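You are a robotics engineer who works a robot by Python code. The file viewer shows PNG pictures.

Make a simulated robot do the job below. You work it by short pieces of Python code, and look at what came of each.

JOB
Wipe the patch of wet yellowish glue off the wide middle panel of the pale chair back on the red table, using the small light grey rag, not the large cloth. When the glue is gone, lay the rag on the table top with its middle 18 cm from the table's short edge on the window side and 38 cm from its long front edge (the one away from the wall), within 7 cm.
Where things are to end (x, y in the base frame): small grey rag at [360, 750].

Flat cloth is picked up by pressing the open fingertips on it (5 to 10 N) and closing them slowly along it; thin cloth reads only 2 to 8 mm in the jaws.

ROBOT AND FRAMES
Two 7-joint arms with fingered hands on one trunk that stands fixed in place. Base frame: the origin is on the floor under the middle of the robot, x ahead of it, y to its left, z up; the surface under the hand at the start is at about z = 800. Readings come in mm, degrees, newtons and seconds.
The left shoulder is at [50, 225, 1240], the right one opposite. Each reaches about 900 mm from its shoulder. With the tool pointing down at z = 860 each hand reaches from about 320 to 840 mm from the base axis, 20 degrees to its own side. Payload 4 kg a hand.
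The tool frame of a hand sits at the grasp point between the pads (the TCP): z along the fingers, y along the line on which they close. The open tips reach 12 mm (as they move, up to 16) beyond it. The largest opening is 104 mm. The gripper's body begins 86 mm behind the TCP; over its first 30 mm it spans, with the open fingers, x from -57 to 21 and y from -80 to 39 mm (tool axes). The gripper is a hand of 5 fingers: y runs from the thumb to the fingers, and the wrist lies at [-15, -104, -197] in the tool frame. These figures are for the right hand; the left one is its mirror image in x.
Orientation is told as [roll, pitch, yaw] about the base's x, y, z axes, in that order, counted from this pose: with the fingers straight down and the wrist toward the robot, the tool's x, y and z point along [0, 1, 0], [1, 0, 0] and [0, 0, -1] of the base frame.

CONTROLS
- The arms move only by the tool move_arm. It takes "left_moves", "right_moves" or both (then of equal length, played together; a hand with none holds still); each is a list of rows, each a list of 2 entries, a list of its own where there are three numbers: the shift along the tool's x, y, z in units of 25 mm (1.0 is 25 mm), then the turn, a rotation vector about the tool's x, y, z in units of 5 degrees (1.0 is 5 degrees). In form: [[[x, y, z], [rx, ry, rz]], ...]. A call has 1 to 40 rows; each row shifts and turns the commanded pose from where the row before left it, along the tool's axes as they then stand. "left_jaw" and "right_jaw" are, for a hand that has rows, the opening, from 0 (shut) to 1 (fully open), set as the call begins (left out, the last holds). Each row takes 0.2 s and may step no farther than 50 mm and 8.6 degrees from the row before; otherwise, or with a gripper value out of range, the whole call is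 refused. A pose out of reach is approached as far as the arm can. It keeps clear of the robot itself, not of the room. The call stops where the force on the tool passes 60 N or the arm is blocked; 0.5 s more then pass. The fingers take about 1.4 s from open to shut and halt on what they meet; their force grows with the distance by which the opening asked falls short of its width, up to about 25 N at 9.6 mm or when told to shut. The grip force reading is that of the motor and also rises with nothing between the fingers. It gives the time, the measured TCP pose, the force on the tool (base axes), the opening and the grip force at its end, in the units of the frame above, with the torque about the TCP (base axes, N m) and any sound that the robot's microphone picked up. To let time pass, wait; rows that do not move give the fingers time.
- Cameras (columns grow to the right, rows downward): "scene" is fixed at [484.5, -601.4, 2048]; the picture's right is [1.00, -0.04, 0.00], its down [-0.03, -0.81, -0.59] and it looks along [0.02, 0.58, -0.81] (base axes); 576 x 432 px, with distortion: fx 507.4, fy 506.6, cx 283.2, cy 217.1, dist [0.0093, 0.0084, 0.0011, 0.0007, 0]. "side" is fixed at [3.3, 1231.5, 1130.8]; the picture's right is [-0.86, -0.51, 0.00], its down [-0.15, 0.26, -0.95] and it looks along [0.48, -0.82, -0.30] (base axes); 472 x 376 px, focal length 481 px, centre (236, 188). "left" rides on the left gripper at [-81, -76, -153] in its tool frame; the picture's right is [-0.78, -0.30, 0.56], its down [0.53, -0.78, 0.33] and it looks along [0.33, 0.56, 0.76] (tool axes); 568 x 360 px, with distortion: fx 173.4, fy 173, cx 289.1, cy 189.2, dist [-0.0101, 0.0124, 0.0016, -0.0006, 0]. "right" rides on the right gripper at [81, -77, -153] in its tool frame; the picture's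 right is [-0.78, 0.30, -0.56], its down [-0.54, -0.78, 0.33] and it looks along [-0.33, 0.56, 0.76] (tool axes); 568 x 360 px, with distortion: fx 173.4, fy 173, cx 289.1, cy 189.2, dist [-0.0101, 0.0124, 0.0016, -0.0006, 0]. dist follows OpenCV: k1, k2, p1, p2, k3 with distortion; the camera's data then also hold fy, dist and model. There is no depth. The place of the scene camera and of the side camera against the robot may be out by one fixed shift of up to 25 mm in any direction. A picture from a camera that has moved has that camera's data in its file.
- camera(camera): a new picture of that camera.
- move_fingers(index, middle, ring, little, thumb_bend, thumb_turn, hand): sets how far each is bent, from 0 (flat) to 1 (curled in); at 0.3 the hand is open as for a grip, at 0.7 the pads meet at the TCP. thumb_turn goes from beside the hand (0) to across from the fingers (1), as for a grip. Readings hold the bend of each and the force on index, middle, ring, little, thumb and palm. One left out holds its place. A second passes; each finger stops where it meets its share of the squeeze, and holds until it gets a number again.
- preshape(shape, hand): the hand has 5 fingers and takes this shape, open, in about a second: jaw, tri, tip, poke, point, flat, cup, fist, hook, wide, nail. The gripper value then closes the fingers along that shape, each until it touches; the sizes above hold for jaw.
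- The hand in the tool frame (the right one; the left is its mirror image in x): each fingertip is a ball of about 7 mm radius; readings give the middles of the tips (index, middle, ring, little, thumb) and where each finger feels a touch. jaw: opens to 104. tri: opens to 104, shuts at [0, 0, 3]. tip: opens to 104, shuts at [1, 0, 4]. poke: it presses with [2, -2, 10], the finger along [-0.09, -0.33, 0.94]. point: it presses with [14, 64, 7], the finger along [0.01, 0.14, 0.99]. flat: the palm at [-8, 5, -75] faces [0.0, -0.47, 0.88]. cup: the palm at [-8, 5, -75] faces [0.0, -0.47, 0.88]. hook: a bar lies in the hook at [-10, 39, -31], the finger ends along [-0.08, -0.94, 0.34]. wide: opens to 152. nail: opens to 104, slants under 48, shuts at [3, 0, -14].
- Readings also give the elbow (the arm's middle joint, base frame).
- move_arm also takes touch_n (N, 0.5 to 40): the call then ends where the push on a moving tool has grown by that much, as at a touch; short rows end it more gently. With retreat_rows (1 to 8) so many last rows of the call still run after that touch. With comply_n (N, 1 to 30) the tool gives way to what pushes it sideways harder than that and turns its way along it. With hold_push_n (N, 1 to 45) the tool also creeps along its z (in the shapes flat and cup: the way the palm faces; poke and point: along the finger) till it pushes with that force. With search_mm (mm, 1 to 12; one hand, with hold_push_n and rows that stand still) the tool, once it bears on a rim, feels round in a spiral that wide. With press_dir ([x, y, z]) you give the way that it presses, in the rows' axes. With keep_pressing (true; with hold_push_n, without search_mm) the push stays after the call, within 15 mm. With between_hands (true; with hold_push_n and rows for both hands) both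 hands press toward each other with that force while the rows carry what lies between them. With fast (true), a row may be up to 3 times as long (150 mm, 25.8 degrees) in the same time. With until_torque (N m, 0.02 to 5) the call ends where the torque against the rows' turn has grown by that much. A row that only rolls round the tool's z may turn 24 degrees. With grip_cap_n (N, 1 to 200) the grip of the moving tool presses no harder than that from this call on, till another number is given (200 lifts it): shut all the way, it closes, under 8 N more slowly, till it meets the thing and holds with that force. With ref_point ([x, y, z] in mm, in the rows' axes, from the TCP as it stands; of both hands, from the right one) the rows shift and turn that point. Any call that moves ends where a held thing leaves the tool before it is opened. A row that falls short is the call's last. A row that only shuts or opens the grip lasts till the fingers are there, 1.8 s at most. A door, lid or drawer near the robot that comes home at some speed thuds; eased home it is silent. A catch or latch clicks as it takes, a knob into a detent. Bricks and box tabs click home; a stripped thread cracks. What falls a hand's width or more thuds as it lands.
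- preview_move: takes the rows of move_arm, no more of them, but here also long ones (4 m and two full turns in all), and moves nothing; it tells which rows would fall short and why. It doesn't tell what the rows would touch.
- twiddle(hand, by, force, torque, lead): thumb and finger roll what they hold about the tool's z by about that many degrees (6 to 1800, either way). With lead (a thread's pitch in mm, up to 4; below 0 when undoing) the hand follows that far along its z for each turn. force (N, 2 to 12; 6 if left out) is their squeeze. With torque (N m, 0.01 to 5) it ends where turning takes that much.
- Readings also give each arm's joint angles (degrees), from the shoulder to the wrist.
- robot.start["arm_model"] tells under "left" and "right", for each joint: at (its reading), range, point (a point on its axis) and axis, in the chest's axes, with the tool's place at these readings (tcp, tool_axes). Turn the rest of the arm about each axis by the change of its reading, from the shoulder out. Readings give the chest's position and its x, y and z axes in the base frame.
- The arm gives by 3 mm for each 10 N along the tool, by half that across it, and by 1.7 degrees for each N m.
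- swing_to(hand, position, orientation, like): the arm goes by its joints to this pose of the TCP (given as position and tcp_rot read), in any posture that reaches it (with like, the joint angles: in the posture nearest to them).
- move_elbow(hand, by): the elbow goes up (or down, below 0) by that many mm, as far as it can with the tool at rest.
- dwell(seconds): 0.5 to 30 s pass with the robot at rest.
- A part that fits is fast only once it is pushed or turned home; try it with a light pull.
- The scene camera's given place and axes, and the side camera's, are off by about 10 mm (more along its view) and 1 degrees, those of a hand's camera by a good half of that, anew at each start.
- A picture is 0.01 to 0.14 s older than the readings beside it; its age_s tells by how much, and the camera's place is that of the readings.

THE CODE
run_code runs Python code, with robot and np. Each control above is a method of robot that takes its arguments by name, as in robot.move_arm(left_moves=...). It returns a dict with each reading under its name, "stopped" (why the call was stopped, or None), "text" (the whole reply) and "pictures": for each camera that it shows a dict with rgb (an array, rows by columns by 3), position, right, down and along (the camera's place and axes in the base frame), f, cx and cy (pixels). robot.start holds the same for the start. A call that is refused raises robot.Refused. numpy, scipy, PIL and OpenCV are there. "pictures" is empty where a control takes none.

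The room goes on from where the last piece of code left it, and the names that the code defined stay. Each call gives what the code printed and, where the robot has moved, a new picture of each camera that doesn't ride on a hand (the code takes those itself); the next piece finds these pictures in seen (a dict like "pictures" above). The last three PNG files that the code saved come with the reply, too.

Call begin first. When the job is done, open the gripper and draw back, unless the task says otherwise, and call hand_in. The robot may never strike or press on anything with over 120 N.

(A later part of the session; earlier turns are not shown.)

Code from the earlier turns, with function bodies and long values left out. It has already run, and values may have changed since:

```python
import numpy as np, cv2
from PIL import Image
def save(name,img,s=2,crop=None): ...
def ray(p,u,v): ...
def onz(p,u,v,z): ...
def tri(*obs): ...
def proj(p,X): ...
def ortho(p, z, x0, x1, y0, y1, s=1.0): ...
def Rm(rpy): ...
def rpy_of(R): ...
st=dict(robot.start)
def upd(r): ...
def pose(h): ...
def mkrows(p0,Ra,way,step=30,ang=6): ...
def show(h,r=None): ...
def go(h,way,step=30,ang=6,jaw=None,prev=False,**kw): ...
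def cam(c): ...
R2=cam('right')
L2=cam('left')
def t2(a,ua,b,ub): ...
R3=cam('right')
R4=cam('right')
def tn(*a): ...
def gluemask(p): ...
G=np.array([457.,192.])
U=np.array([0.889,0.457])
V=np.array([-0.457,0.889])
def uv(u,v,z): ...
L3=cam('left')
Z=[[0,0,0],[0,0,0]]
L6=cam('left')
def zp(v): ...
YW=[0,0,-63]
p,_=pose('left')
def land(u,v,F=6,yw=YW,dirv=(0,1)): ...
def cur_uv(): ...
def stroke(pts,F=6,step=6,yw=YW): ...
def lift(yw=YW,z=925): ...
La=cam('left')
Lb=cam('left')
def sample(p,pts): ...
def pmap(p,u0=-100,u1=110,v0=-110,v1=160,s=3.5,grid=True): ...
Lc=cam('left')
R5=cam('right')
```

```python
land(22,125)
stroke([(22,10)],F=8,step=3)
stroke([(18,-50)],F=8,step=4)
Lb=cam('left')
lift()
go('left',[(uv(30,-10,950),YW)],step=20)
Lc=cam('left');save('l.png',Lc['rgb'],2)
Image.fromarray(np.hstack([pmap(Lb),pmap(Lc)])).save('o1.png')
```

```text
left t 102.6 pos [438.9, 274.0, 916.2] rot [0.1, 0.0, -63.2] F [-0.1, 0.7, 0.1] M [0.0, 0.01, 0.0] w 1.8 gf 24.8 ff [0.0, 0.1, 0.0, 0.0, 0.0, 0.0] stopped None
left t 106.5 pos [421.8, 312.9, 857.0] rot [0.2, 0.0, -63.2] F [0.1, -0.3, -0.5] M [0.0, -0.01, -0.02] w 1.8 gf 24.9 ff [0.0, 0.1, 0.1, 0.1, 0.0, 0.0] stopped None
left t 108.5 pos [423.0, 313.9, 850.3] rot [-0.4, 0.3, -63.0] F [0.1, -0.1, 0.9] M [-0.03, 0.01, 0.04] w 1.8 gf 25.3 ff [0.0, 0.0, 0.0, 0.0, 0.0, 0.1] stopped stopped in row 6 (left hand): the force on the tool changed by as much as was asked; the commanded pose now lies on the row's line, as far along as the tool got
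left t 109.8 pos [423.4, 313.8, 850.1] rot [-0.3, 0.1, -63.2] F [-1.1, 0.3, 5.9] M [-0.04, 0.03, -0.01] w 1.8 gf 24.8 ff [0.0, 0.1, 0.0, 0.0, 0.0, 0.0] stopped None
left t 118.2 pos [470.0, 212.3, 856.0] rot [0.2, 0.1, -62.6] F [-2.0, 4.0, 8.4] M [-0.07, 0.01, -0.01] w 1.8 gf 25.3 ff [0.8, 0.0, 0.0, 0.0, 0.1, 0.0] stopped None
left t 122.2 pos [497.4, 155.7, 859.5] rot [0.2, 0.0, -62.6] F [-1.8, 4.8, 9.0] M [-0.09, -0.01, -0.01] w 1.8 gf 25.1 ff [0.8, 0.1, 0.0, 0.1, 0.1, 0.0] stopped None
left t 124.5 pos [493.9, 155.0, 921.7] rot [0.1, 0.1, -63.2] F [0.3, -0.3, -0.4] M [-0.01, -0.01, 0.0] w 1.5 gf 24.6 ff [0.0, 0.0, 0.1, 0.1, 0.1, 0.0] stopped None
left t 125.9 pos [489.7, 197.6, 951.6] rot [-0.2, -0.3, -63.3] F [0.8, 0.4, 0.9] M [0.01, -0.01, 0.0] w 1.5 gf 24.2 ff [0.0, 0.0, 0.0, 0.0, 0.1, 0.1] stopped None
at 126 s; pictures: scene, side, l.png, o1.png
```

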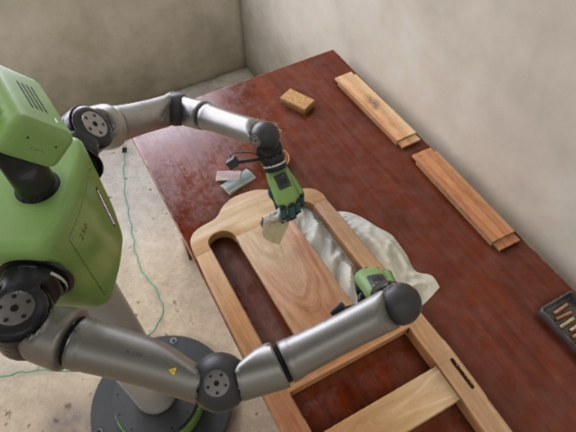

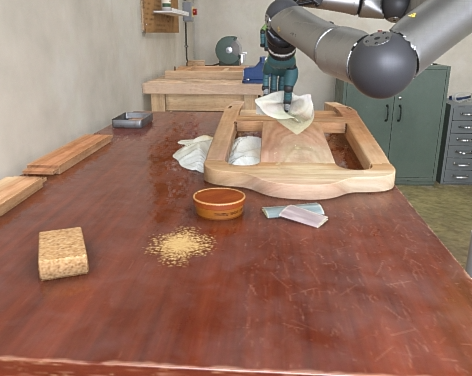

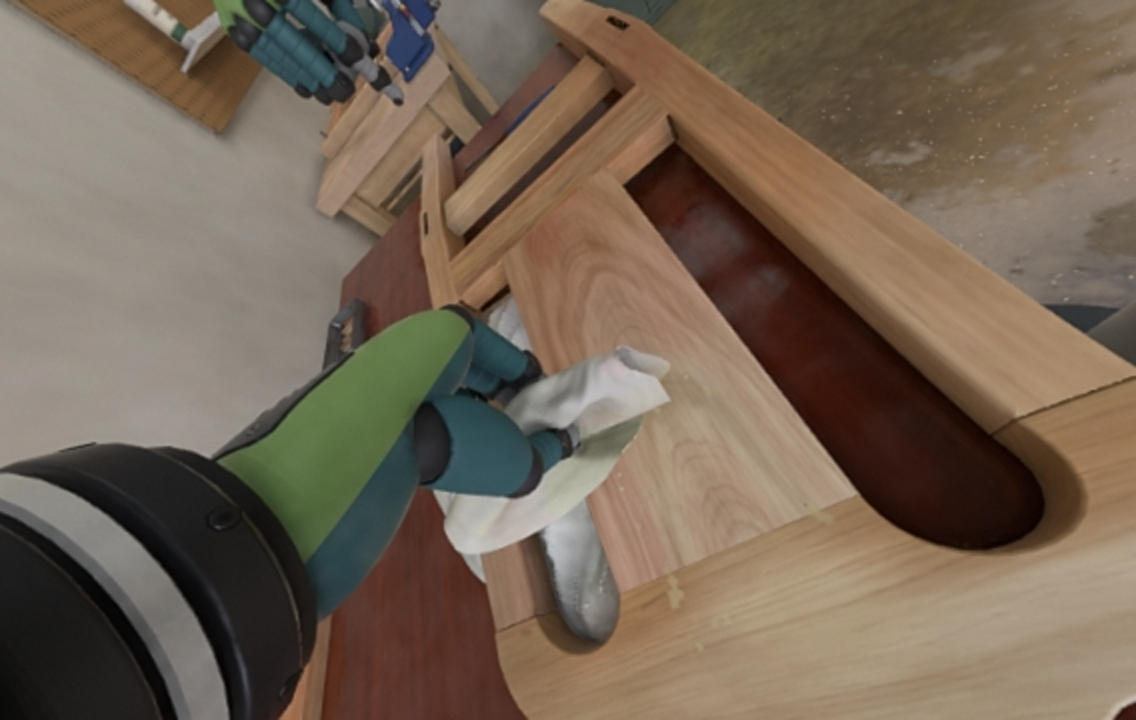

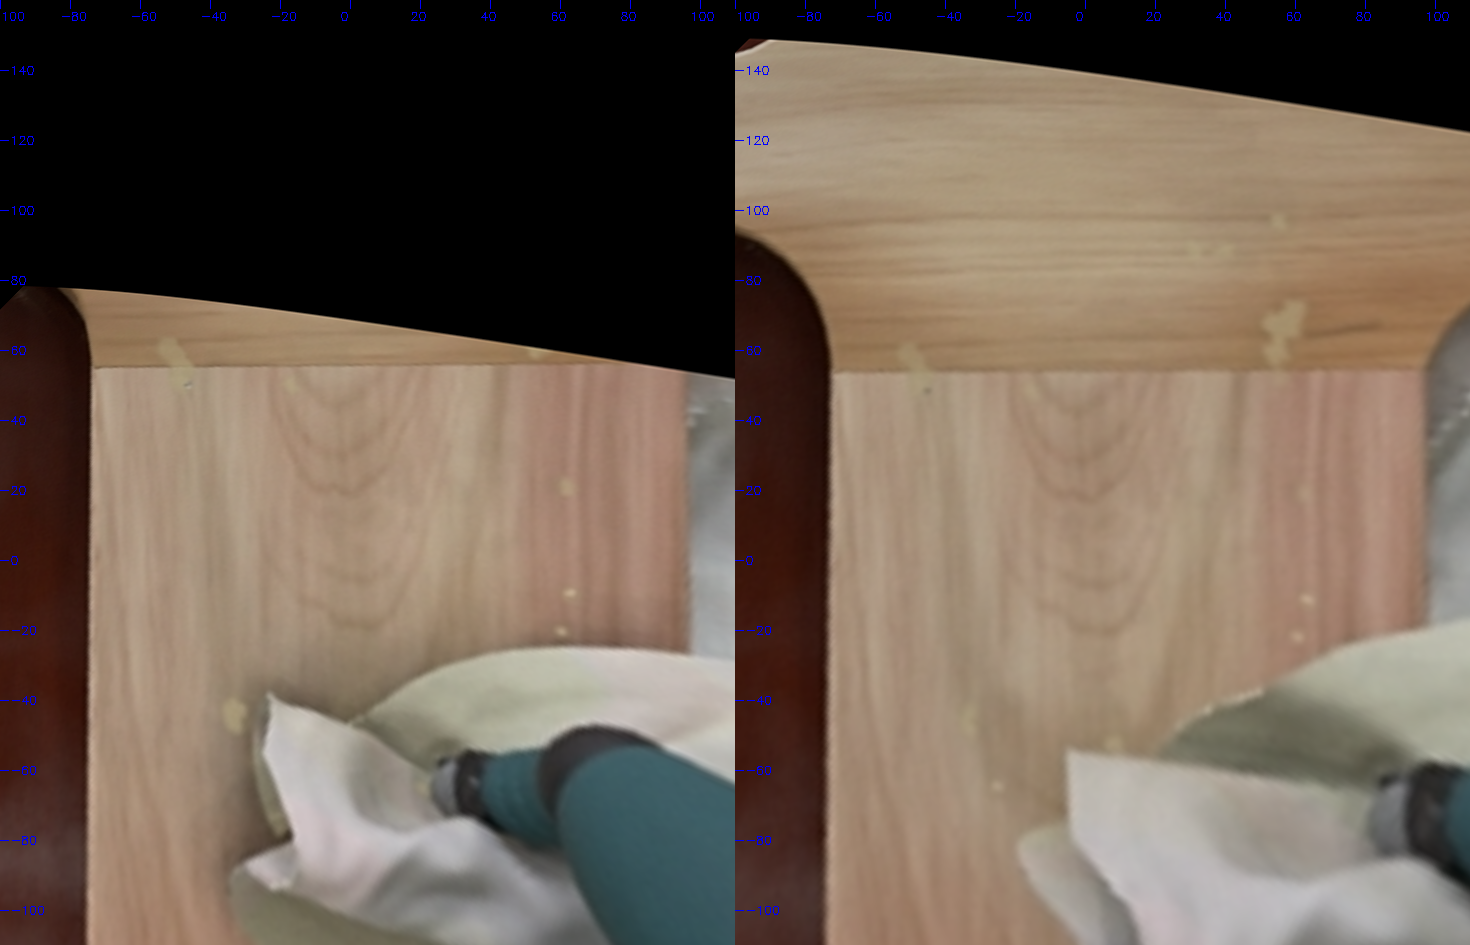

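```python
land(48,112)
stroke([(48,-80)],F=7,step=5)
stroke([(15,-95)],F=7,step=5)
stroke([(15,110)],F=7,step=6)
Lb=cam('left');save('la.png',Lb['rgb'],4,(200,140,420,360))
lift()
land(-44,100)
stroke([(-44,-90)],F=7,step=5)
stroke([(-15,-95)],F=7,step=5)
stroke([(-15,100)],F=7,step=6)
lift()
go('left',[(uv(50,-10,950),YW)],step=20)
Lc=cam('left')
go('left',[(uv(50,-110,950),YW)],step=20)
Ld=cam('left');save('l.png',Ld['rgb'],2)
Image.fromarray(np.hstack([pmap(Lc,v0=-150),pmap(Ld,v0=-150)])).save('o1.png')
```

```text
left t 127.6 pos [468.6, 272.2, 913.0] rot [0.0, 0.1, -62.7] F [-0.7, -0.1, -0.2] M [0.02, -0.01, 0.06] w 1.5 gf 24.7 ff [0.1, 0.0, 0.1, 0.1, 0.0, 0.0] stopped None
left t 131.4 pos [451.7, 313.2, 856.2] rot [0.0, 0.3, -63.2] F [-1.3, 0.2, 0.4] M [0.0, 0.02, 0.04] w 1.5 gf 25.5 ff [0.0, 0.0, 0.1, 0.0, 0.0, 0.0] stopped None
left t 133.3 pos [450.3, 313.5, 850.4] rot [0.0, 0.3, -63.2] F [0.1, -0.6, 2.0] M [0.01, 0.06, 0.01] w 1.5 gf 24.7 ff [0.1, 0.1, 0.0, 0.0, 0.0, 0.0] stopped stopped in row 5 (left hand): the force on the tool changed by as much as was asked; the commanded pose now lies on the row's line, as far along as the tool got
left t 134.5 pos [450.6, 313.3, 850.0] rot [0.0, 0.2, -63.2] F [-1.5, 0.2, 6.5] M [-0.01, 0.01, 0.0] w 1.5 gf 25.0 ff [0.1, 0.0, 0.0, 0.0, 0.1, 0.0] stopped None
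left t 143.0 pos [537.0, 145.0, 862.4] rot [-0.1, -0.6, -62.6] F [-1.9, 2.3, 7.0] M [-0.08, 0.01, -0.03] w 1.5 gf 24.8 ff [0.4, 0.0, 0.1, 0.0, 0.0, 0.0] stopped None
left t 145.3 pos [515.6, 112.7, 863.7] rot [0.2, -0.2, -62.9] F [0.9, 3.4, 8.0] M [-0.06, -0.01, 0.02] w 1.5 gf 25.3 ff [0.5, 0.0, 0.1, 0.1, 0.0, 0.0] stopped None
left t 153.1 pos [421.8, 295.4, 850.5] rot [-0.1, 0.2, -62.8] F [0.9, -1.9, 6.5] M [-0.11, -0.02, -0.01] w 1.5 gf 25.1 ff [0.1, 0.0, 0.0, 0.0, 0.0, 0.0] stopped None
left t 156.0 pos [421.3, 297.2, 922.7] rot [-0.2, 0.4, -63.0] F [0.0, 0.3, 0.8] M [0.02, 0.02, -0.01] w 1.5 gf 25.4 ff [0.1, 0.0, 0.1, 0.0, 0.1, 0.0] stopped None
left t 157.7 pos [388.9, 218.9, 913.5] rot [-0.3, 0.2, -63.3] F [0.5, -0.5, -0.7] M [0.0, 0.04, -0.01] w 1.5 gf 24.6 ff [0.0, 0.1, 0.0, 0.1, 0.0, 0.1] stopped None
left t 161.6 pos [376.4, 263.7, 857.8] rot [0.0, -0.3, -63.0] F [-0.4, -1.1, 0.3] M [0.02, -0.04, 0.0] w 1.5 gf 25.3 ff [0.1, 0.0, 0.0, 0.0, 0.1, 0.0] stopped None
left t 163.6 pos [372.4, 261.1, 852.0] rot [-0.1, -0.3, -63.0] F [0.7, 0.7, 1.4] M [-0.04, -0.01, 0.02] w 1.5 gf 25.0 ff [0.0, 0.0, 0.0, 0.0, 0.0, 0.0] stopped stopped in row 6 (left hand): the force on the tool changed by as much as was asked; the commanded pose now lies on the row's line, as far along as the tool got
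left t 165.1 pos [372.7, 261.0, 851.8] rot [0.0, -0.4, -63.0] F [-1.0, 0.1, 5.0] M [-0.06, -0.01, -0.02] w 1.5 gf 24.6 ff [0.1, 0.0, 0.0, 0.0, 0.0, 0.0] stopped None
left t 173.5 pos [459.6, 91.7, 863.8] rot [0.5, -0.1, -63.0] F [-1.7, 4.0, 7.1] M [-0.04, 0.03, -0.01] w 1.5 gf 25.4 ff [0.5, 0.1, 0.1, 0.1, 0.0, 0.0] stopped None
left t 175.1 pos [486.3, 99.9, 862.7] rot [-0.6, 0.3, -63.3] F [-3.0, -1.0, 9.3] M [-0.13, 0.06, -0.03] w 1.5 gf 24.8 ff [0.3, 0.1, 0.0, 0.1, 0.0, 0.0] stopped None
left t 182.1 pos [398.8, 272.9, 852.1] rot [0.2, 0.0, -62.8] F [0.8, -1.8, 5.3] M [-0.09, 0.04, 0.0] w 1.5 gf 24.3 ff [0.1, 0.0, 0.1, 0.0, 0.0, 0.0] stopped None
left t 183.9 pos [398.1, 273.8, 920.8] rot [0.3, 0.0, -62.8] F [0.6, -0.1, -0.2] M [0.01, -0.02, -0.01] w 1.5 gf 25.2 ff [0.1, 0.1, 0.1, 0.0, 0.0, 0.0] stopped None
left t 185.7 pos [507.7, 202.6, 951.3] rot [0.0, 0.1, -62.8] F [-0.2, 0.0, 0.4] M [0.05, 0.01, -0.01] w 1.5 gf 25.5 ff [0.0, 0.0, 0.0, 0.0, 0.0, 0.0] stopped None
left t 187.6 pos [550.8, 119.4, 948.7] rot [0.0, 0.1, -63.3] F [0.1, -0.4, 0.1] M [-0.01, -0.04, -0.01] w 1.5 gf 24.9 ff [0.0, 0.0, 0.0, 0.0, 0.0, 0.1] stopped None
at 188 s; pictures: scene, side, la.png, l.png, o1.png
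```

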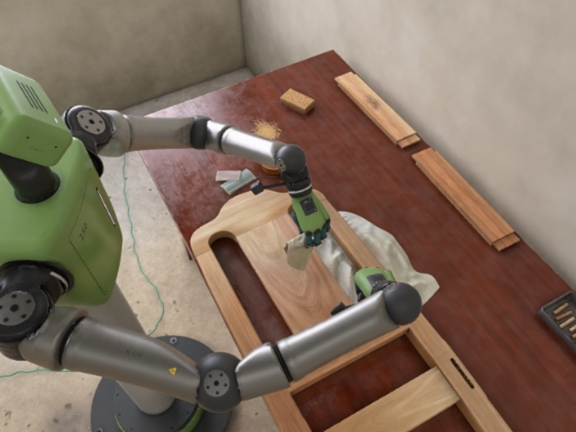

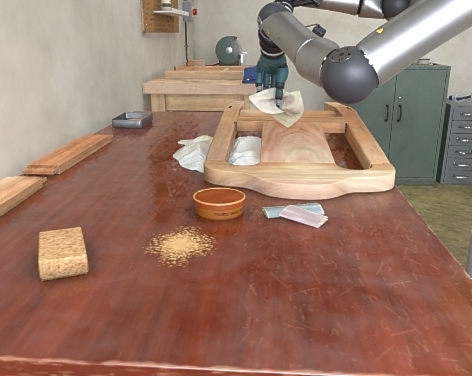

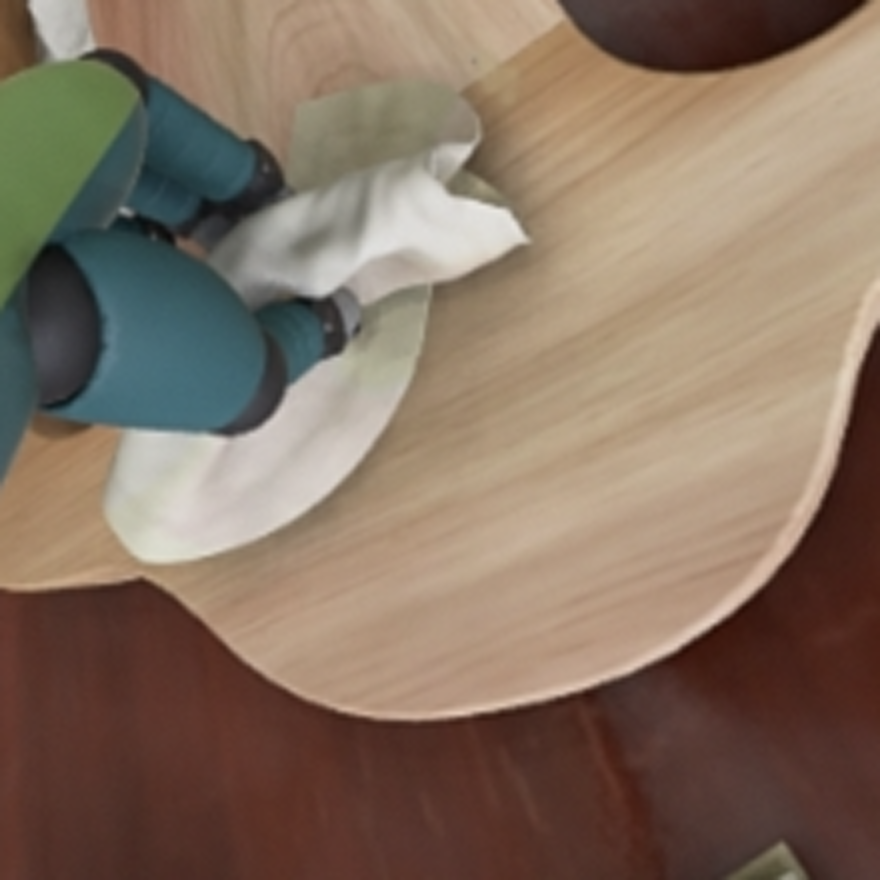

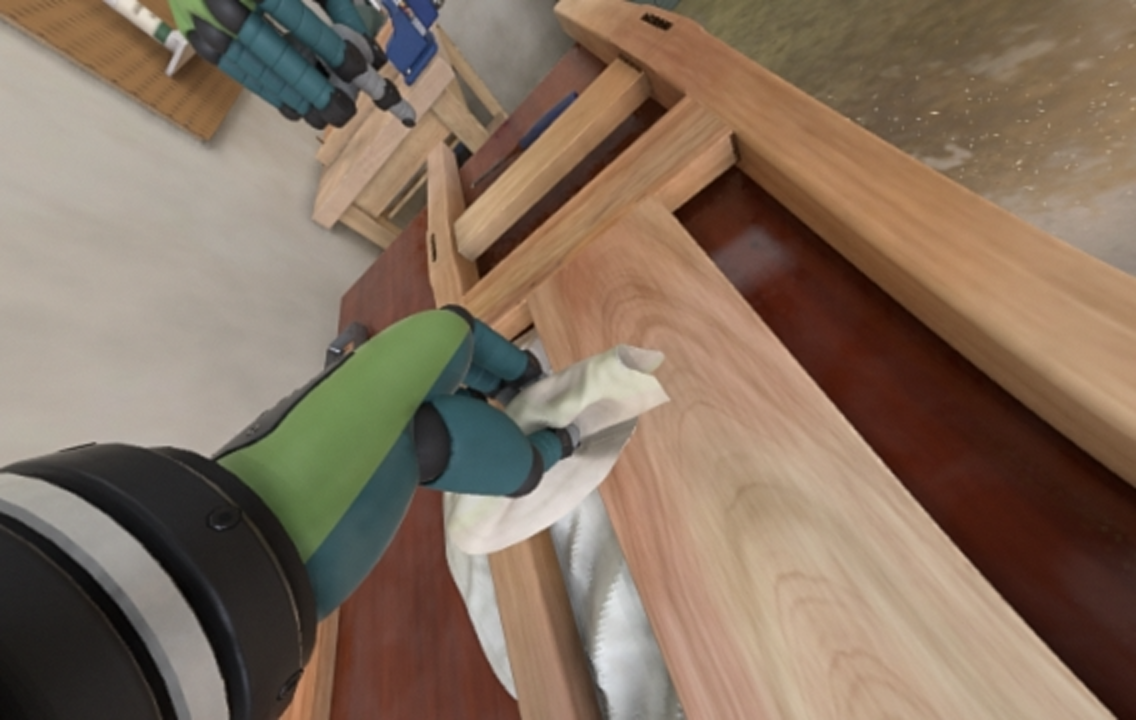

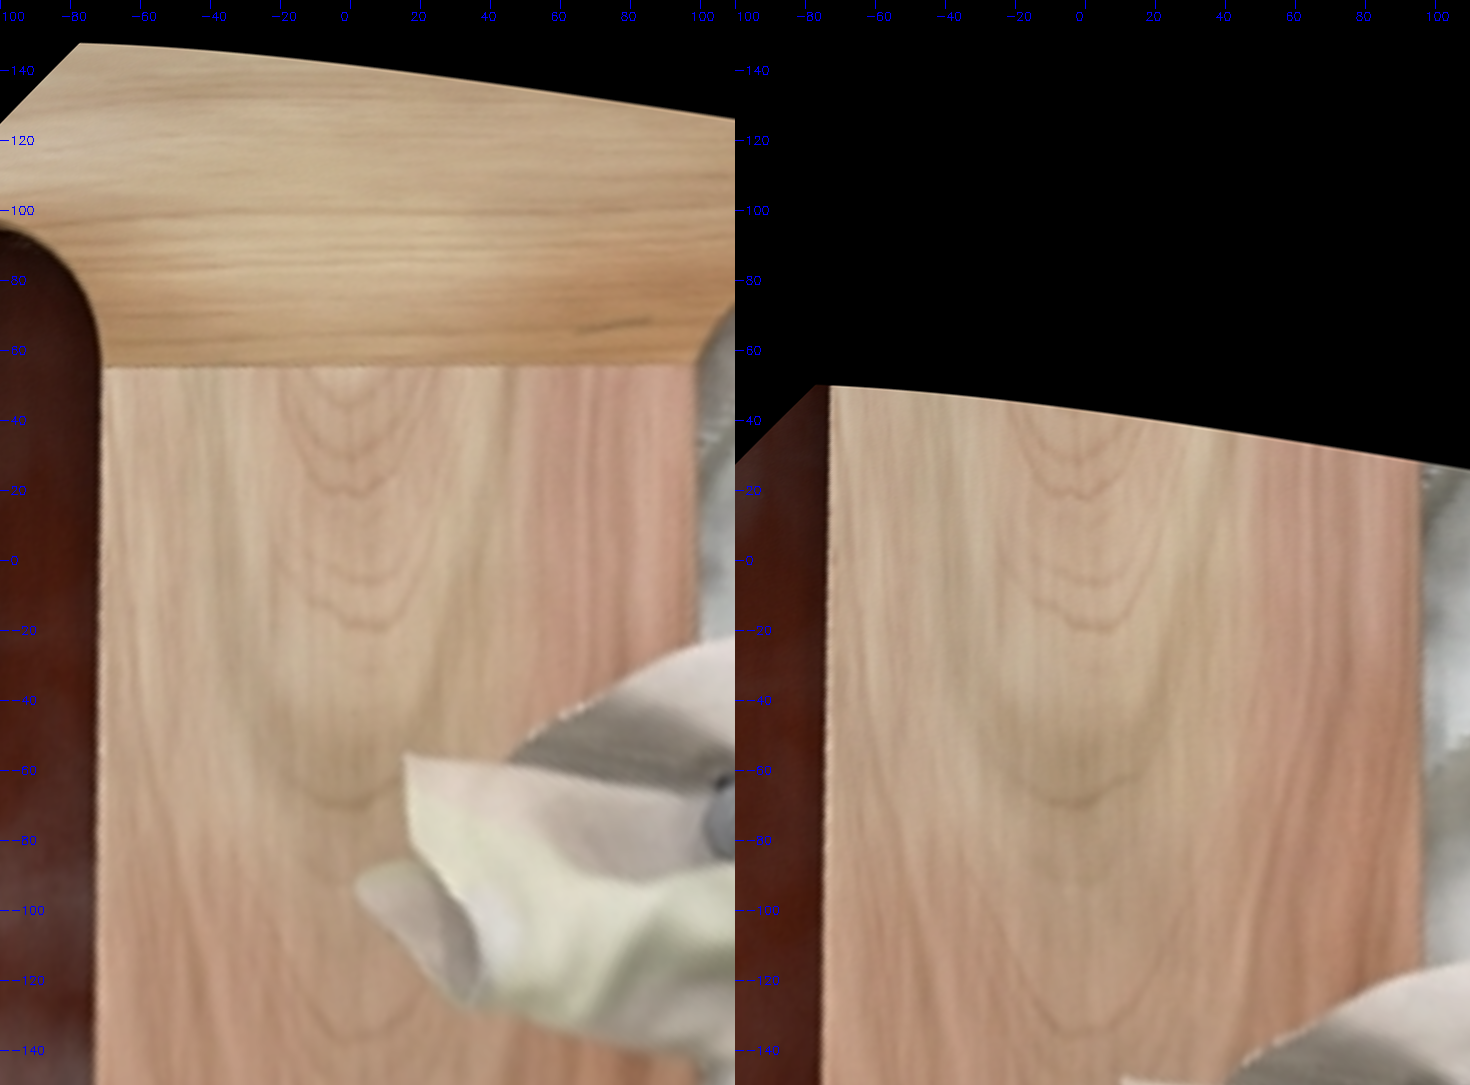

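```python
go('left',[([450,300,1000],[0,0,-20]),([330,560,1000],[0,0,40])],step=25,ang=5)
go('right',[([562,18,1000],[0,0,100])]);R4b=cam('right')
go('right',[([589,109,999],[0,0,70])]);R2b=cam('right')
go('right',[([482,172,1020],[0,0,70])]);R3b=cam('right')
for n,a,b in (('a.png',R2,R2b),('b.png',R3,R3b),('c.png',R4,R4b)):
    Image.fromarray(np.hstack([pmap(a,u0=-110,v0=-150,v1=180,s=3),pmap(b,u0=-110,v0=-150,v1=180,s=3)])).save(n)
```

```text
left t 192.4 pos [329.2, 560.2, 1000.8] rot [-0.1, 0.0, 40.2] F [-2.1, -3.4, 0.0] M [-0.01, 0.03, -0.03] w 1.1 gf 25.0 ff [0.0, 0.0, 0.0, 0.0, 0.0, 0.1] stopped None
right t 194.4 pos [562.2, 20.6, 997.4] rot [-0.2, -0.1, 99.8] F [0.2, 0.6, -0.2] M [-0.01, 0.0, -0.02] w 0.0 gf 0.1 ff [0.0, 0.0, 0.1, 0.1, 0.1, 0.1] stopped None
right t 196.1 pos [587.7, 106.7, 999.9] rot [0.1, 0.2, 70.0] F [0.2, 0.2, 0.4] M [-0.01, 0.0, -0.01] w 0.0 gf 0.0 ff [0.0, 0.0, 0.1, 0.0, 0.0, 0.0] stopped None
right t 197.7 pos [485.1, 171.3, 1021.0] rot [0.1, 0.3, 70.1] F [-0.4, 0.8, 0.2] M [0.01, 0.01, 0.0] w 0.0 gf 0.0 ff [0.1, 0.0, 0.0, 0.0, 0.0, 0.1] stopped None
at 198 s; pictures: scene, side, a.png, b.png, c.png
```

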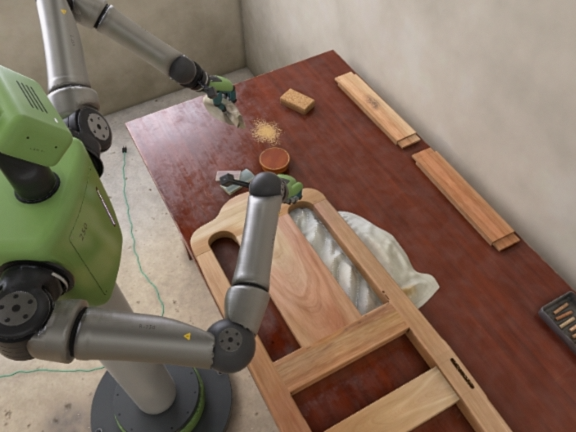

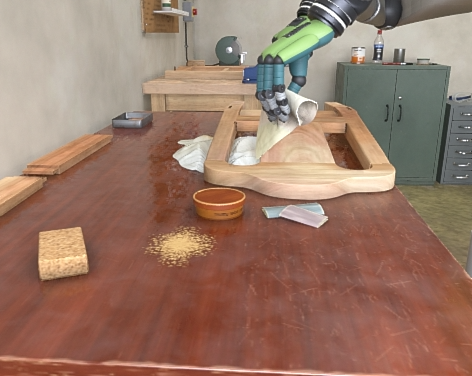

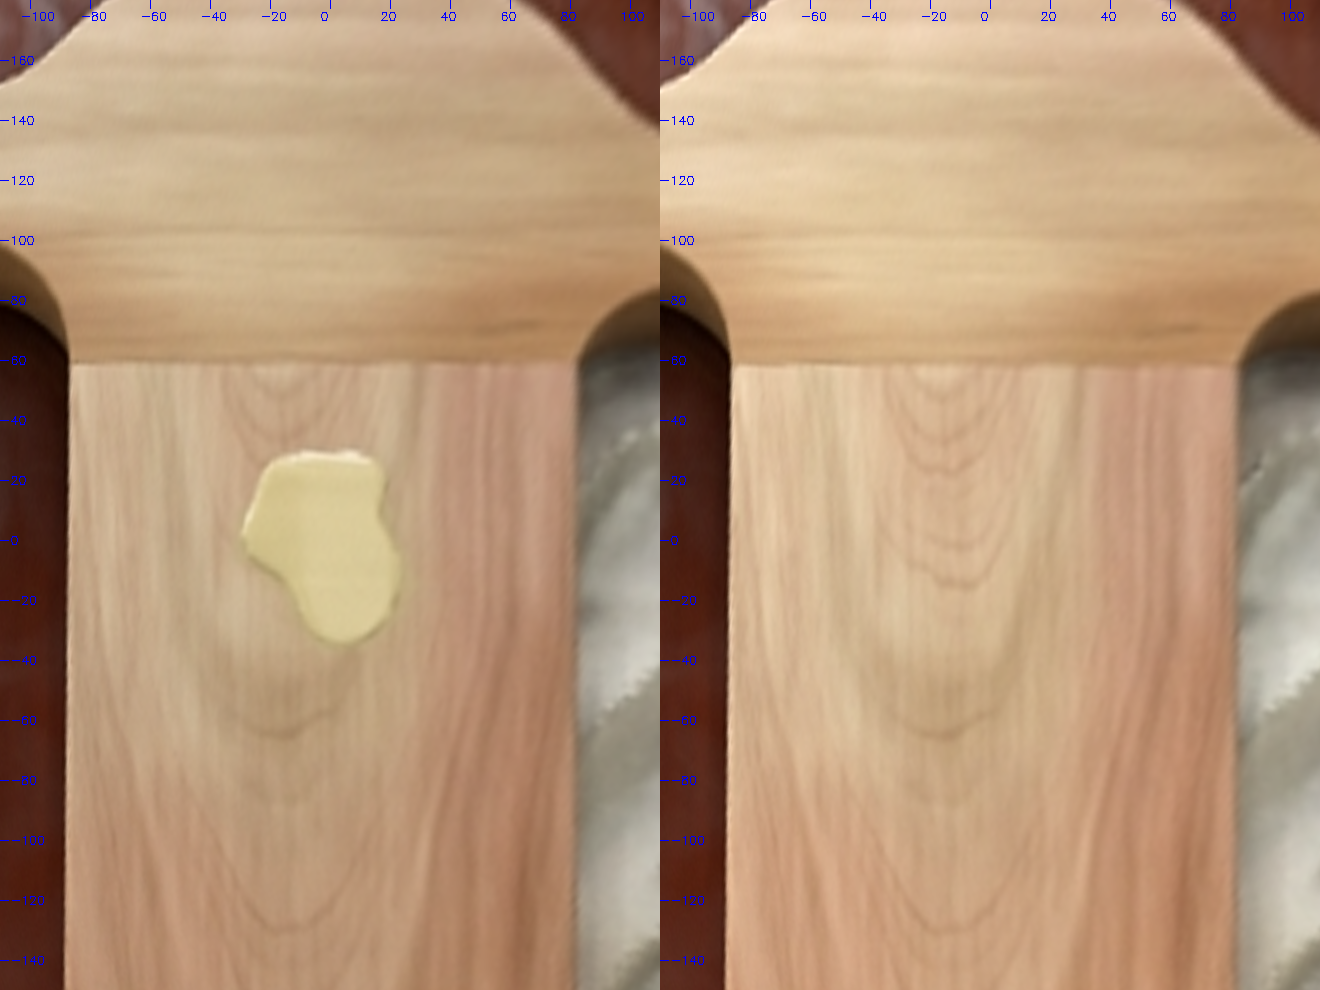

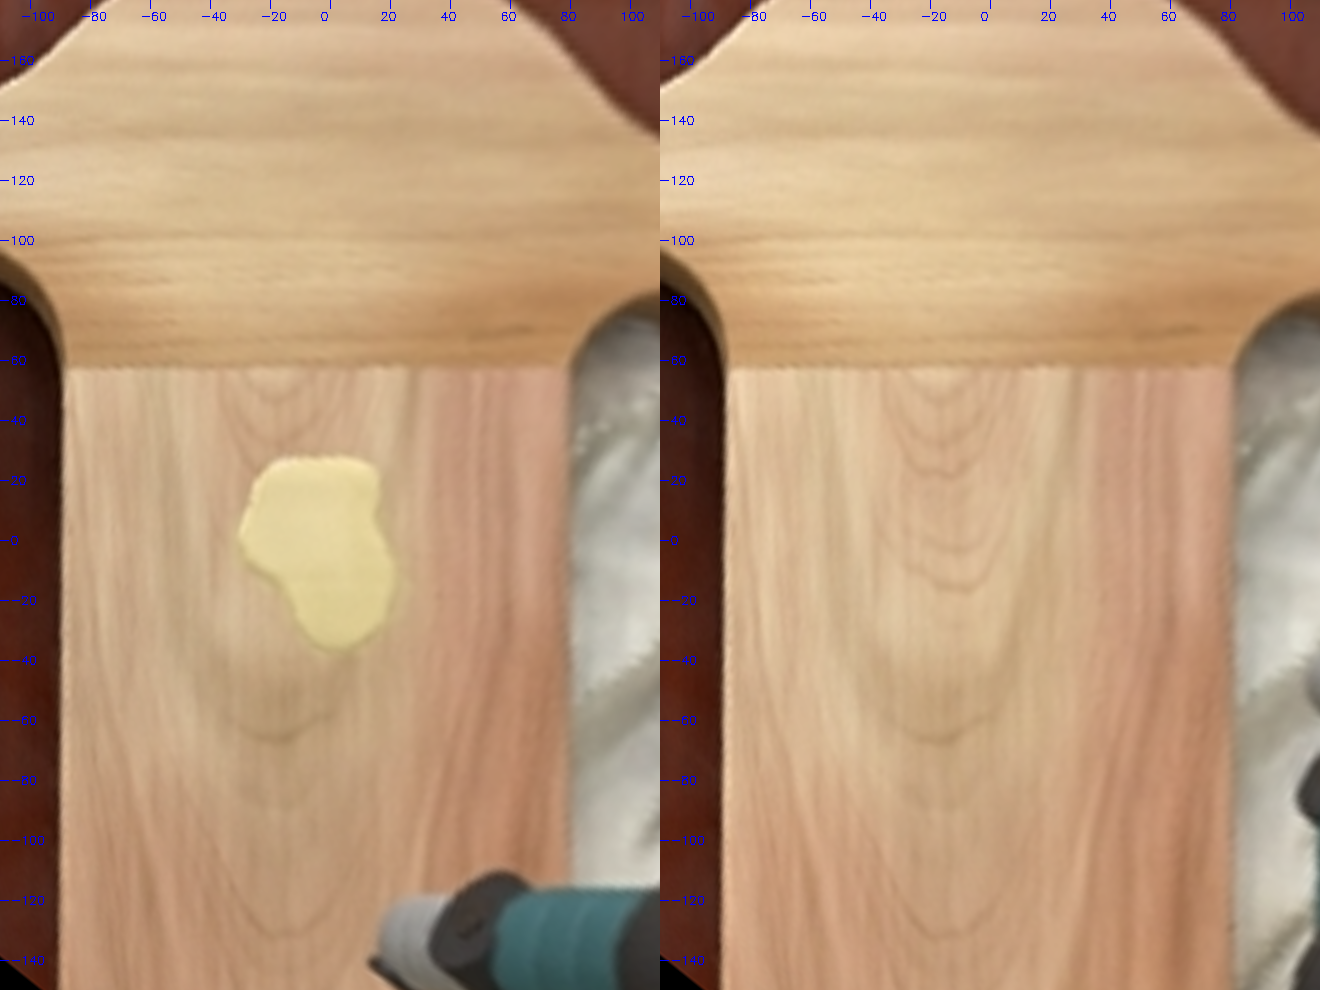

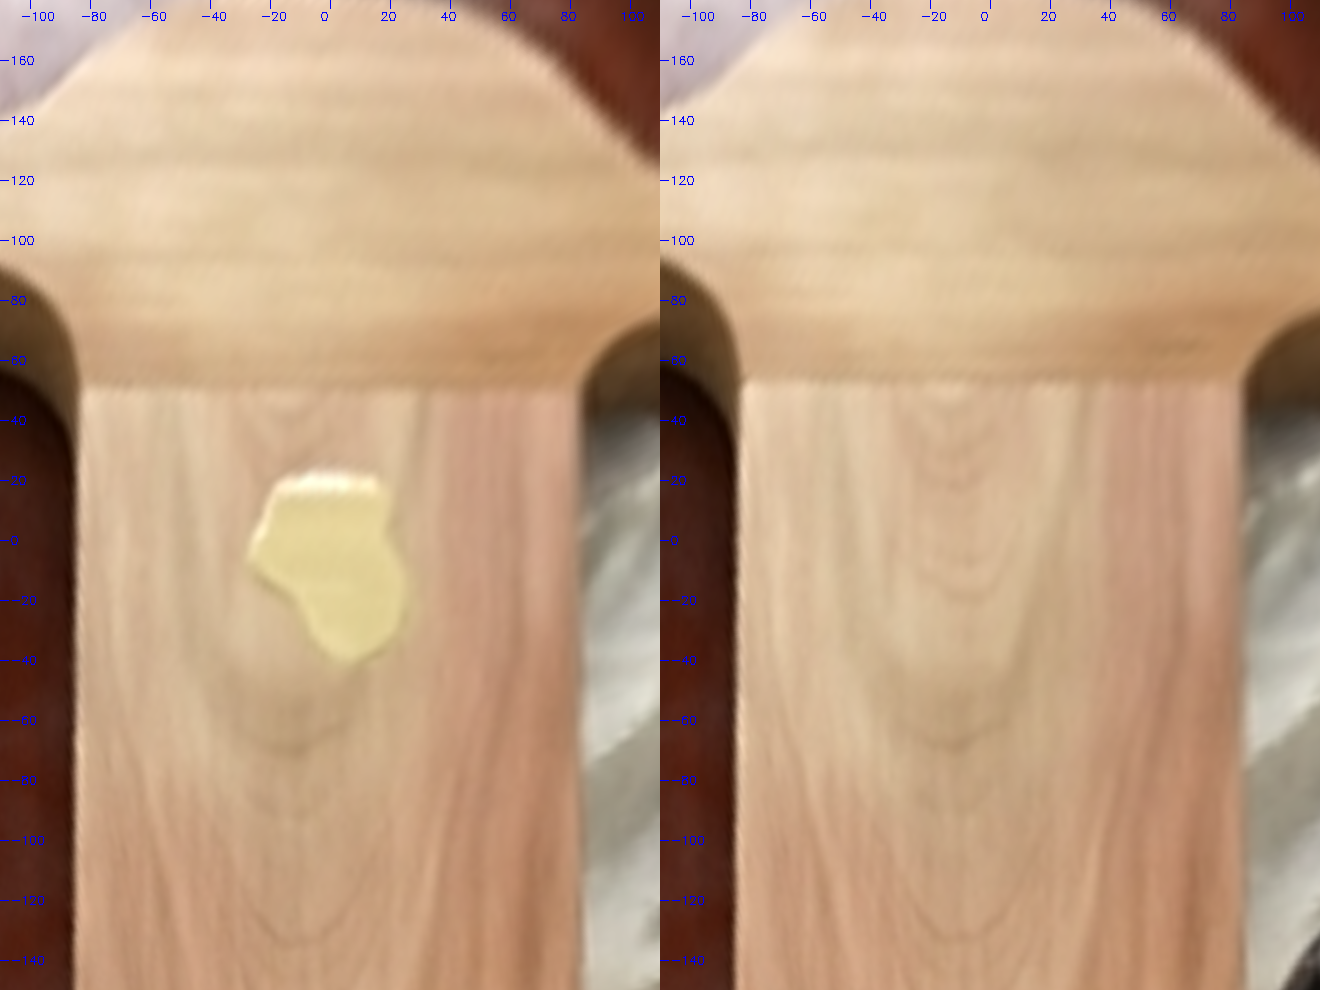

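```python
go('right',[([600,-60,1060],[0,0,50])])
print(st['left_position'],st['left_elbow'],st['left_joint angles'],st['left_force'])
for yw in (-35,0,20,40):
    print(yw);go('left',[([355,758,950],[0,0,yw]),([355,758,815],[0,0,yw])],prev=True)
Le=cam('left');save('l.png',Le['rgb'],2)
# table edges from the left camera
for p,a in ((L3,[(690,0),(497,318)]),(L3,[(412,512),(525,719)]),(L6,[(775,0),(545,345)]),(L6,[(517,551),(622,719)]),(L2,[(442,247),(506,719)])):
    print([onz(p,u/2,v/2,800).round() for u,v in a])
```

```text
right t 200.0 pos [596.3, -58.8, 1061.5] rot [-0.1, -0.2, 50.2] F [-1.0, -0.6, 0.2] M [0.02, -0.02, -0.01] w 0.0 gf 0.1 ff [0.0, 0.1, 0.0, 0.1, 0.1, 0.0] stopped None
[328.1, 559.3, 999.2] [-17.6, 530.5, 1399.2] [26.7, 122.9, -59.5, 127.0, 49.6, -36.6, 87.6] [-0.6, 0.9, -0.1]
-35
left hand would fall short: row 18 (row 18: the arm is stretched; short by 10.0 mm and 0.0 degrees; no clear posture reaches the last pose from here; it does with the tool turned by [30.0, 5.0, 0.0] degrees about the base axes)
left fingertips at the last pose, as now bent (base frame): [[363.0, 748.0, 810.0], [362.0, 767.0, 814.0], [372.0, 779.0, 814.0], [383.0, 791.0, 827.0], [354.0, 755.0, 815.0]]
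0
every row is in reach
left fingertips at the last pose, as now bent (base frame): [[368.0, 755.0, 810.0], [357.0, 770.0, 814.0], [358.0, 786.0, 814.0], [360.0, 802.0, 827.0], [357.0, 756.0, 815.0]]
20
every row is in reach
left fingertips at the last pose, as now bent (base frame): [[368.0, 760.0, 810.0], [353.0, 770.0, 814.0], [348.0, 785.0, 814.0], [345.0, 801.0, 827.0], [358.0, 757.0, 815.0]]
40
every row is in reach
left fingertips at the last pose, as now bent (base frame): [[367.0, 764.0, 810.0], [349.0, 769.0, 814.0], [339.0, 781.0, 814.0], [331.0, 795.0, 827.0], [358.0, 758.0, 815.0]]
[array([ 574., 1079.,  800.]), array([149., 875., 800.])]
[array([-48., 716., 800.]), array([ 60., 504., 800.])]
[array([ 624., 1103.,  800.]), array([127., 852., 800.])]
[array([  6., 614., 800.]), array([ 85., 455., 800.])]
[array([ 723., 1152.,  800.]), array([ 40., 800., 800.])]
at 200 s; pictures: scene, side, l.png
```

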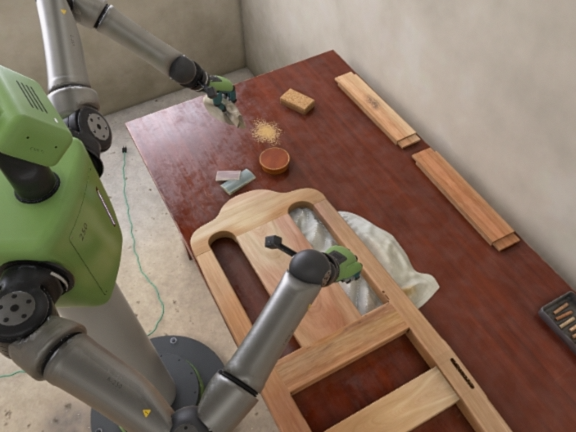

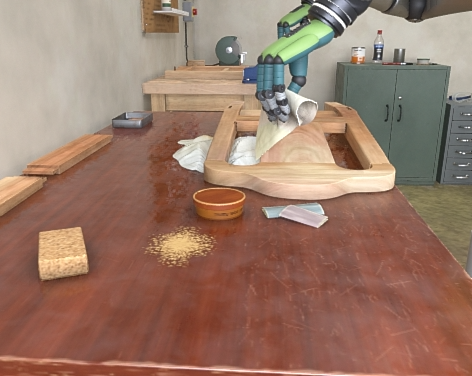

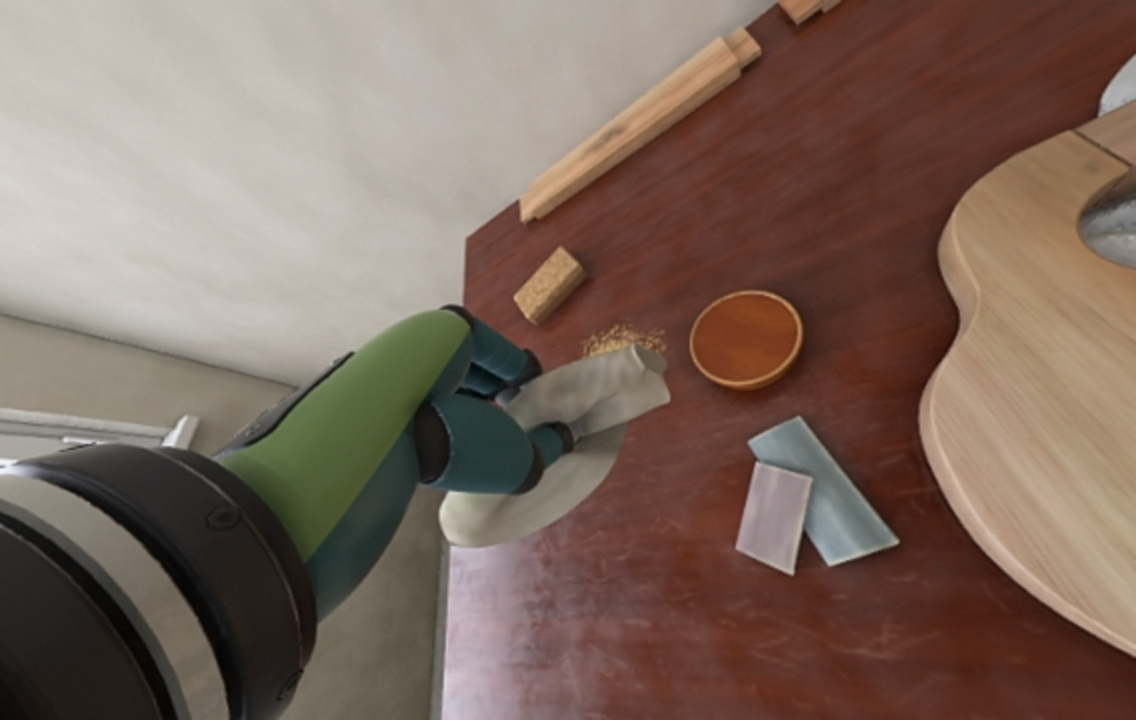

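```python
YP=[0,0,-5]
go('left',[([325,760,930],YP),([330,760,870],YP),([350,760,815],YP)],prev=True)
go('left',[([325,760,930],YP)],step=20,ang=4)
print(st['left_elbow'],st['left_joint angles'])
go('left',[([328,760,870],YP),([350,760,824],YP)],step=5,touch_n=4)
print(st['left_elbow'],st['left_joint angles'])
Le=cam('left');save('l.png',Le['rgb'],2)
save('s.png',cam('side')['rgb'],4,(80,150,330,340))
```

```text
every row is in reach
left fingertips at the last pose, as now bent (base frame): [[362.0, 755.0, 809.0], [353.0, 771.0, 813.0], [355.0, 787.0, 813.0], [358.0, 803.0, 826.0], [352.0, 757.0, 814.0]]
left t 203.1 pos [325.0, 760.1, 929.0] rot [-0.2, -0.1, -4.8] F [-6.8, 4.4, -0.1] M [0.03, -0.02, 0.06] w 1.1 gf 25.4 ff [0.1, 0.0, 0.0, 0.1, 0.0, 0.0] stopped None
[114.6, 552.2, 1337.6] [-27.6, 112.0, -48.3, 64.3, 36.4, 45.4, 73.4]
left t 209.1 pos [348.1, 760.8, 824.3] rot [0.0, -0.1, -5.4] F [0.1, -1.2, 0.2] M [-0.02, 0.0, -0.02] w 0.9 gf 25.0 ff [0.0, 0.1, 0.0, 0.0, 0.0, 0.0] stopped None
[61.3, 571.7, 1194.7] [-8.4, 84.5, -30.4, 50.6, -22.2, 40.8, 98.8]
at 209 s; pictures: scene, side, l.png, s.png
```

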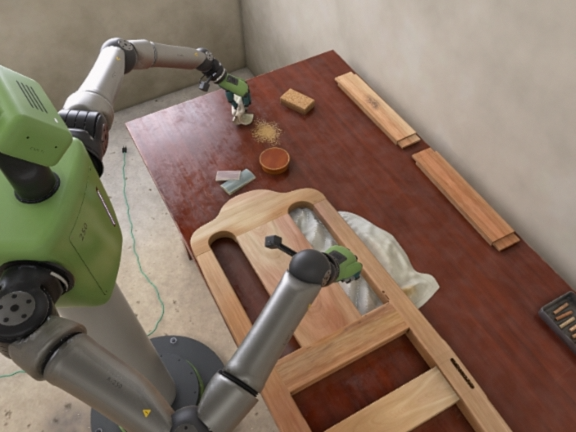

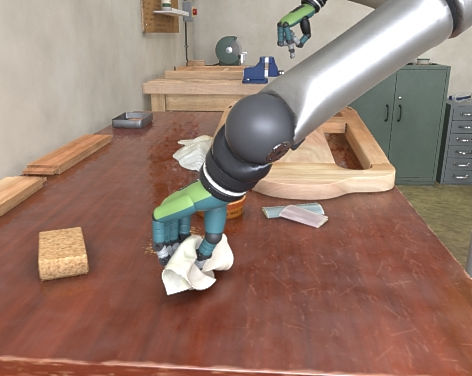

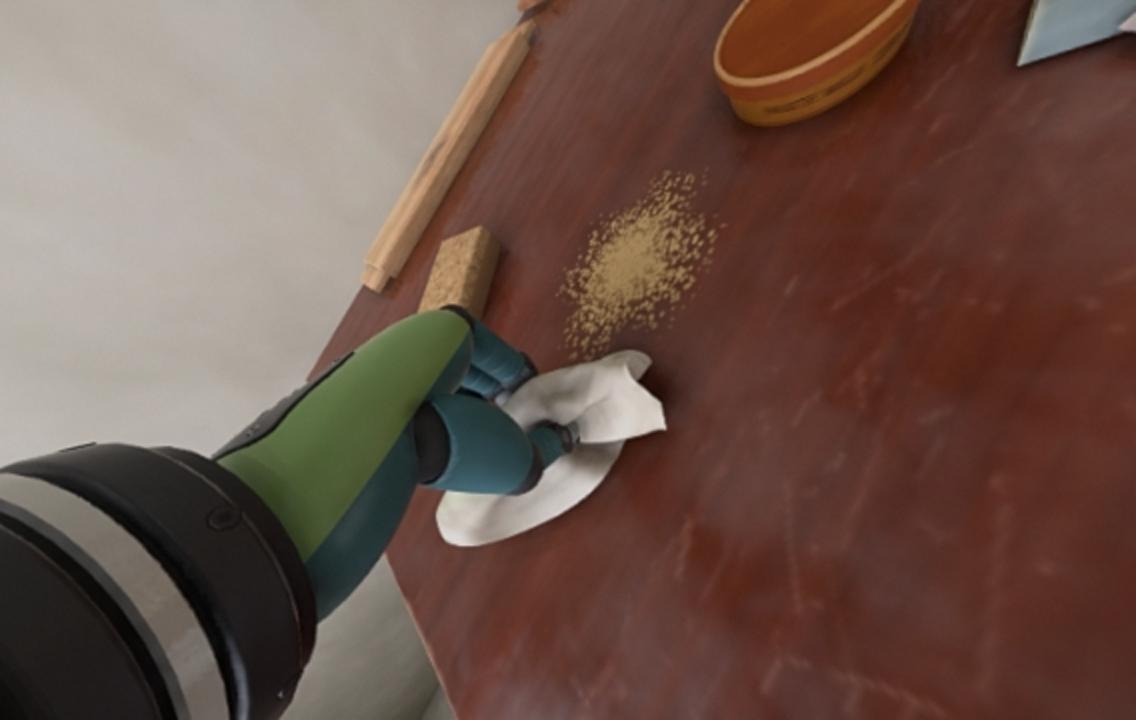

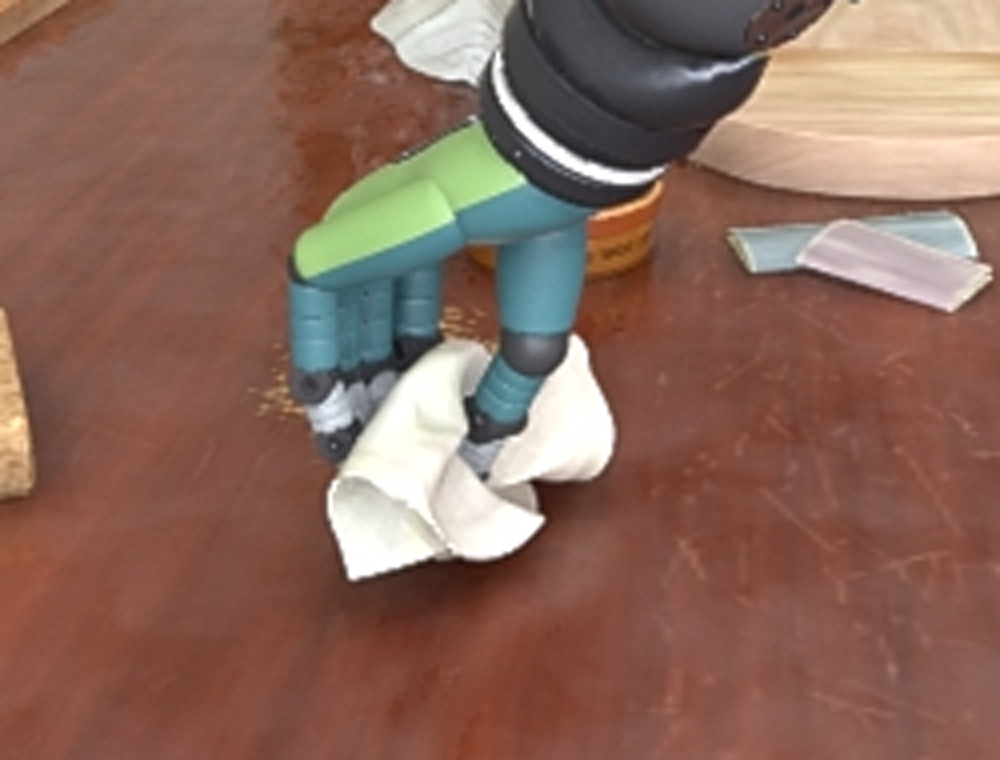

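```python
go('left',[([352,759,819],YP)],step=2,touch_n=3)
upd(robot.move_arm(left_moves=[Z]*6,left_jaw=0.5));show('left')
upd(robot.move_arm(left_moves=[Z]*5,left_jaw=0.9));show('left')
save('s0.png',cam('side')['rgb'],4,(80,150,330,340))
go('left',[([350,759,870],YP)],step=6)
go('left',[([345,755,950],YP)],step=15)
Le=cam('left');save('l.png',Le['rgb'],2)
Image.fromarray(ortho(Le,805,200,550,600,950,2.5)).save('o1.png')
```

```text
left t 210.2 pos [352.4, 759.2, 819.1] rot [0.1, 0.1, -5.0] F [0.0, 0.7, -0.1] M [-0.01, -0.03, 0.02] w 0.9 gf 25.0 ff [0.1, 0.0, 0.1, 0.0, 0.0, 0.0] stopped None
left t 212.4 pos [352.3, 759.2, 819.0] rot [0.1, 0.0, -4.8] F [0.7, -0.4, 0.5] M [-0.01, 0.01, 0.05] w 52.3 gf 0.0 ff [0.0, 0.0, 0.1, 0.0, 0.0, 0.0] stopped None
left t 214.2 pos [352.3, 759.2, 819.0] rot [0.1, 0.0, -4.8] F [-0.2, 0.8, -0.4] M [0.01, -0.01, 0.04] w 94.7 gf 0.1 ff [0.0, 0.0, 0.1, 0.0, 0.0, 0.0] stopped None
left t 216.5 pos [350.7, 761.4, 871.6] rot [0.1, 0.0, -4.8] F [0.1, 0.2, 0.4] M [0.0, -0.02, -0.01] w 94.7 gf 0.1 ff [0.0, 0.1, 0.1, 0.1, 0.0, 0.0] stopped None
left t 218.3 pos [344.1, 753.5, 950.2] rot [0.1, 0.0, -4.8] F [-0.2, 0.2, 0.2] M [0.02, -0.02, 0.02] w 94.7 gf 0.1 ff [0.0, 0.0, 0.0, 0.0, 0.0, 0.0] stopped None
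at 219 s; pictures: scene, side, s0.png, l.png, o1.png
```

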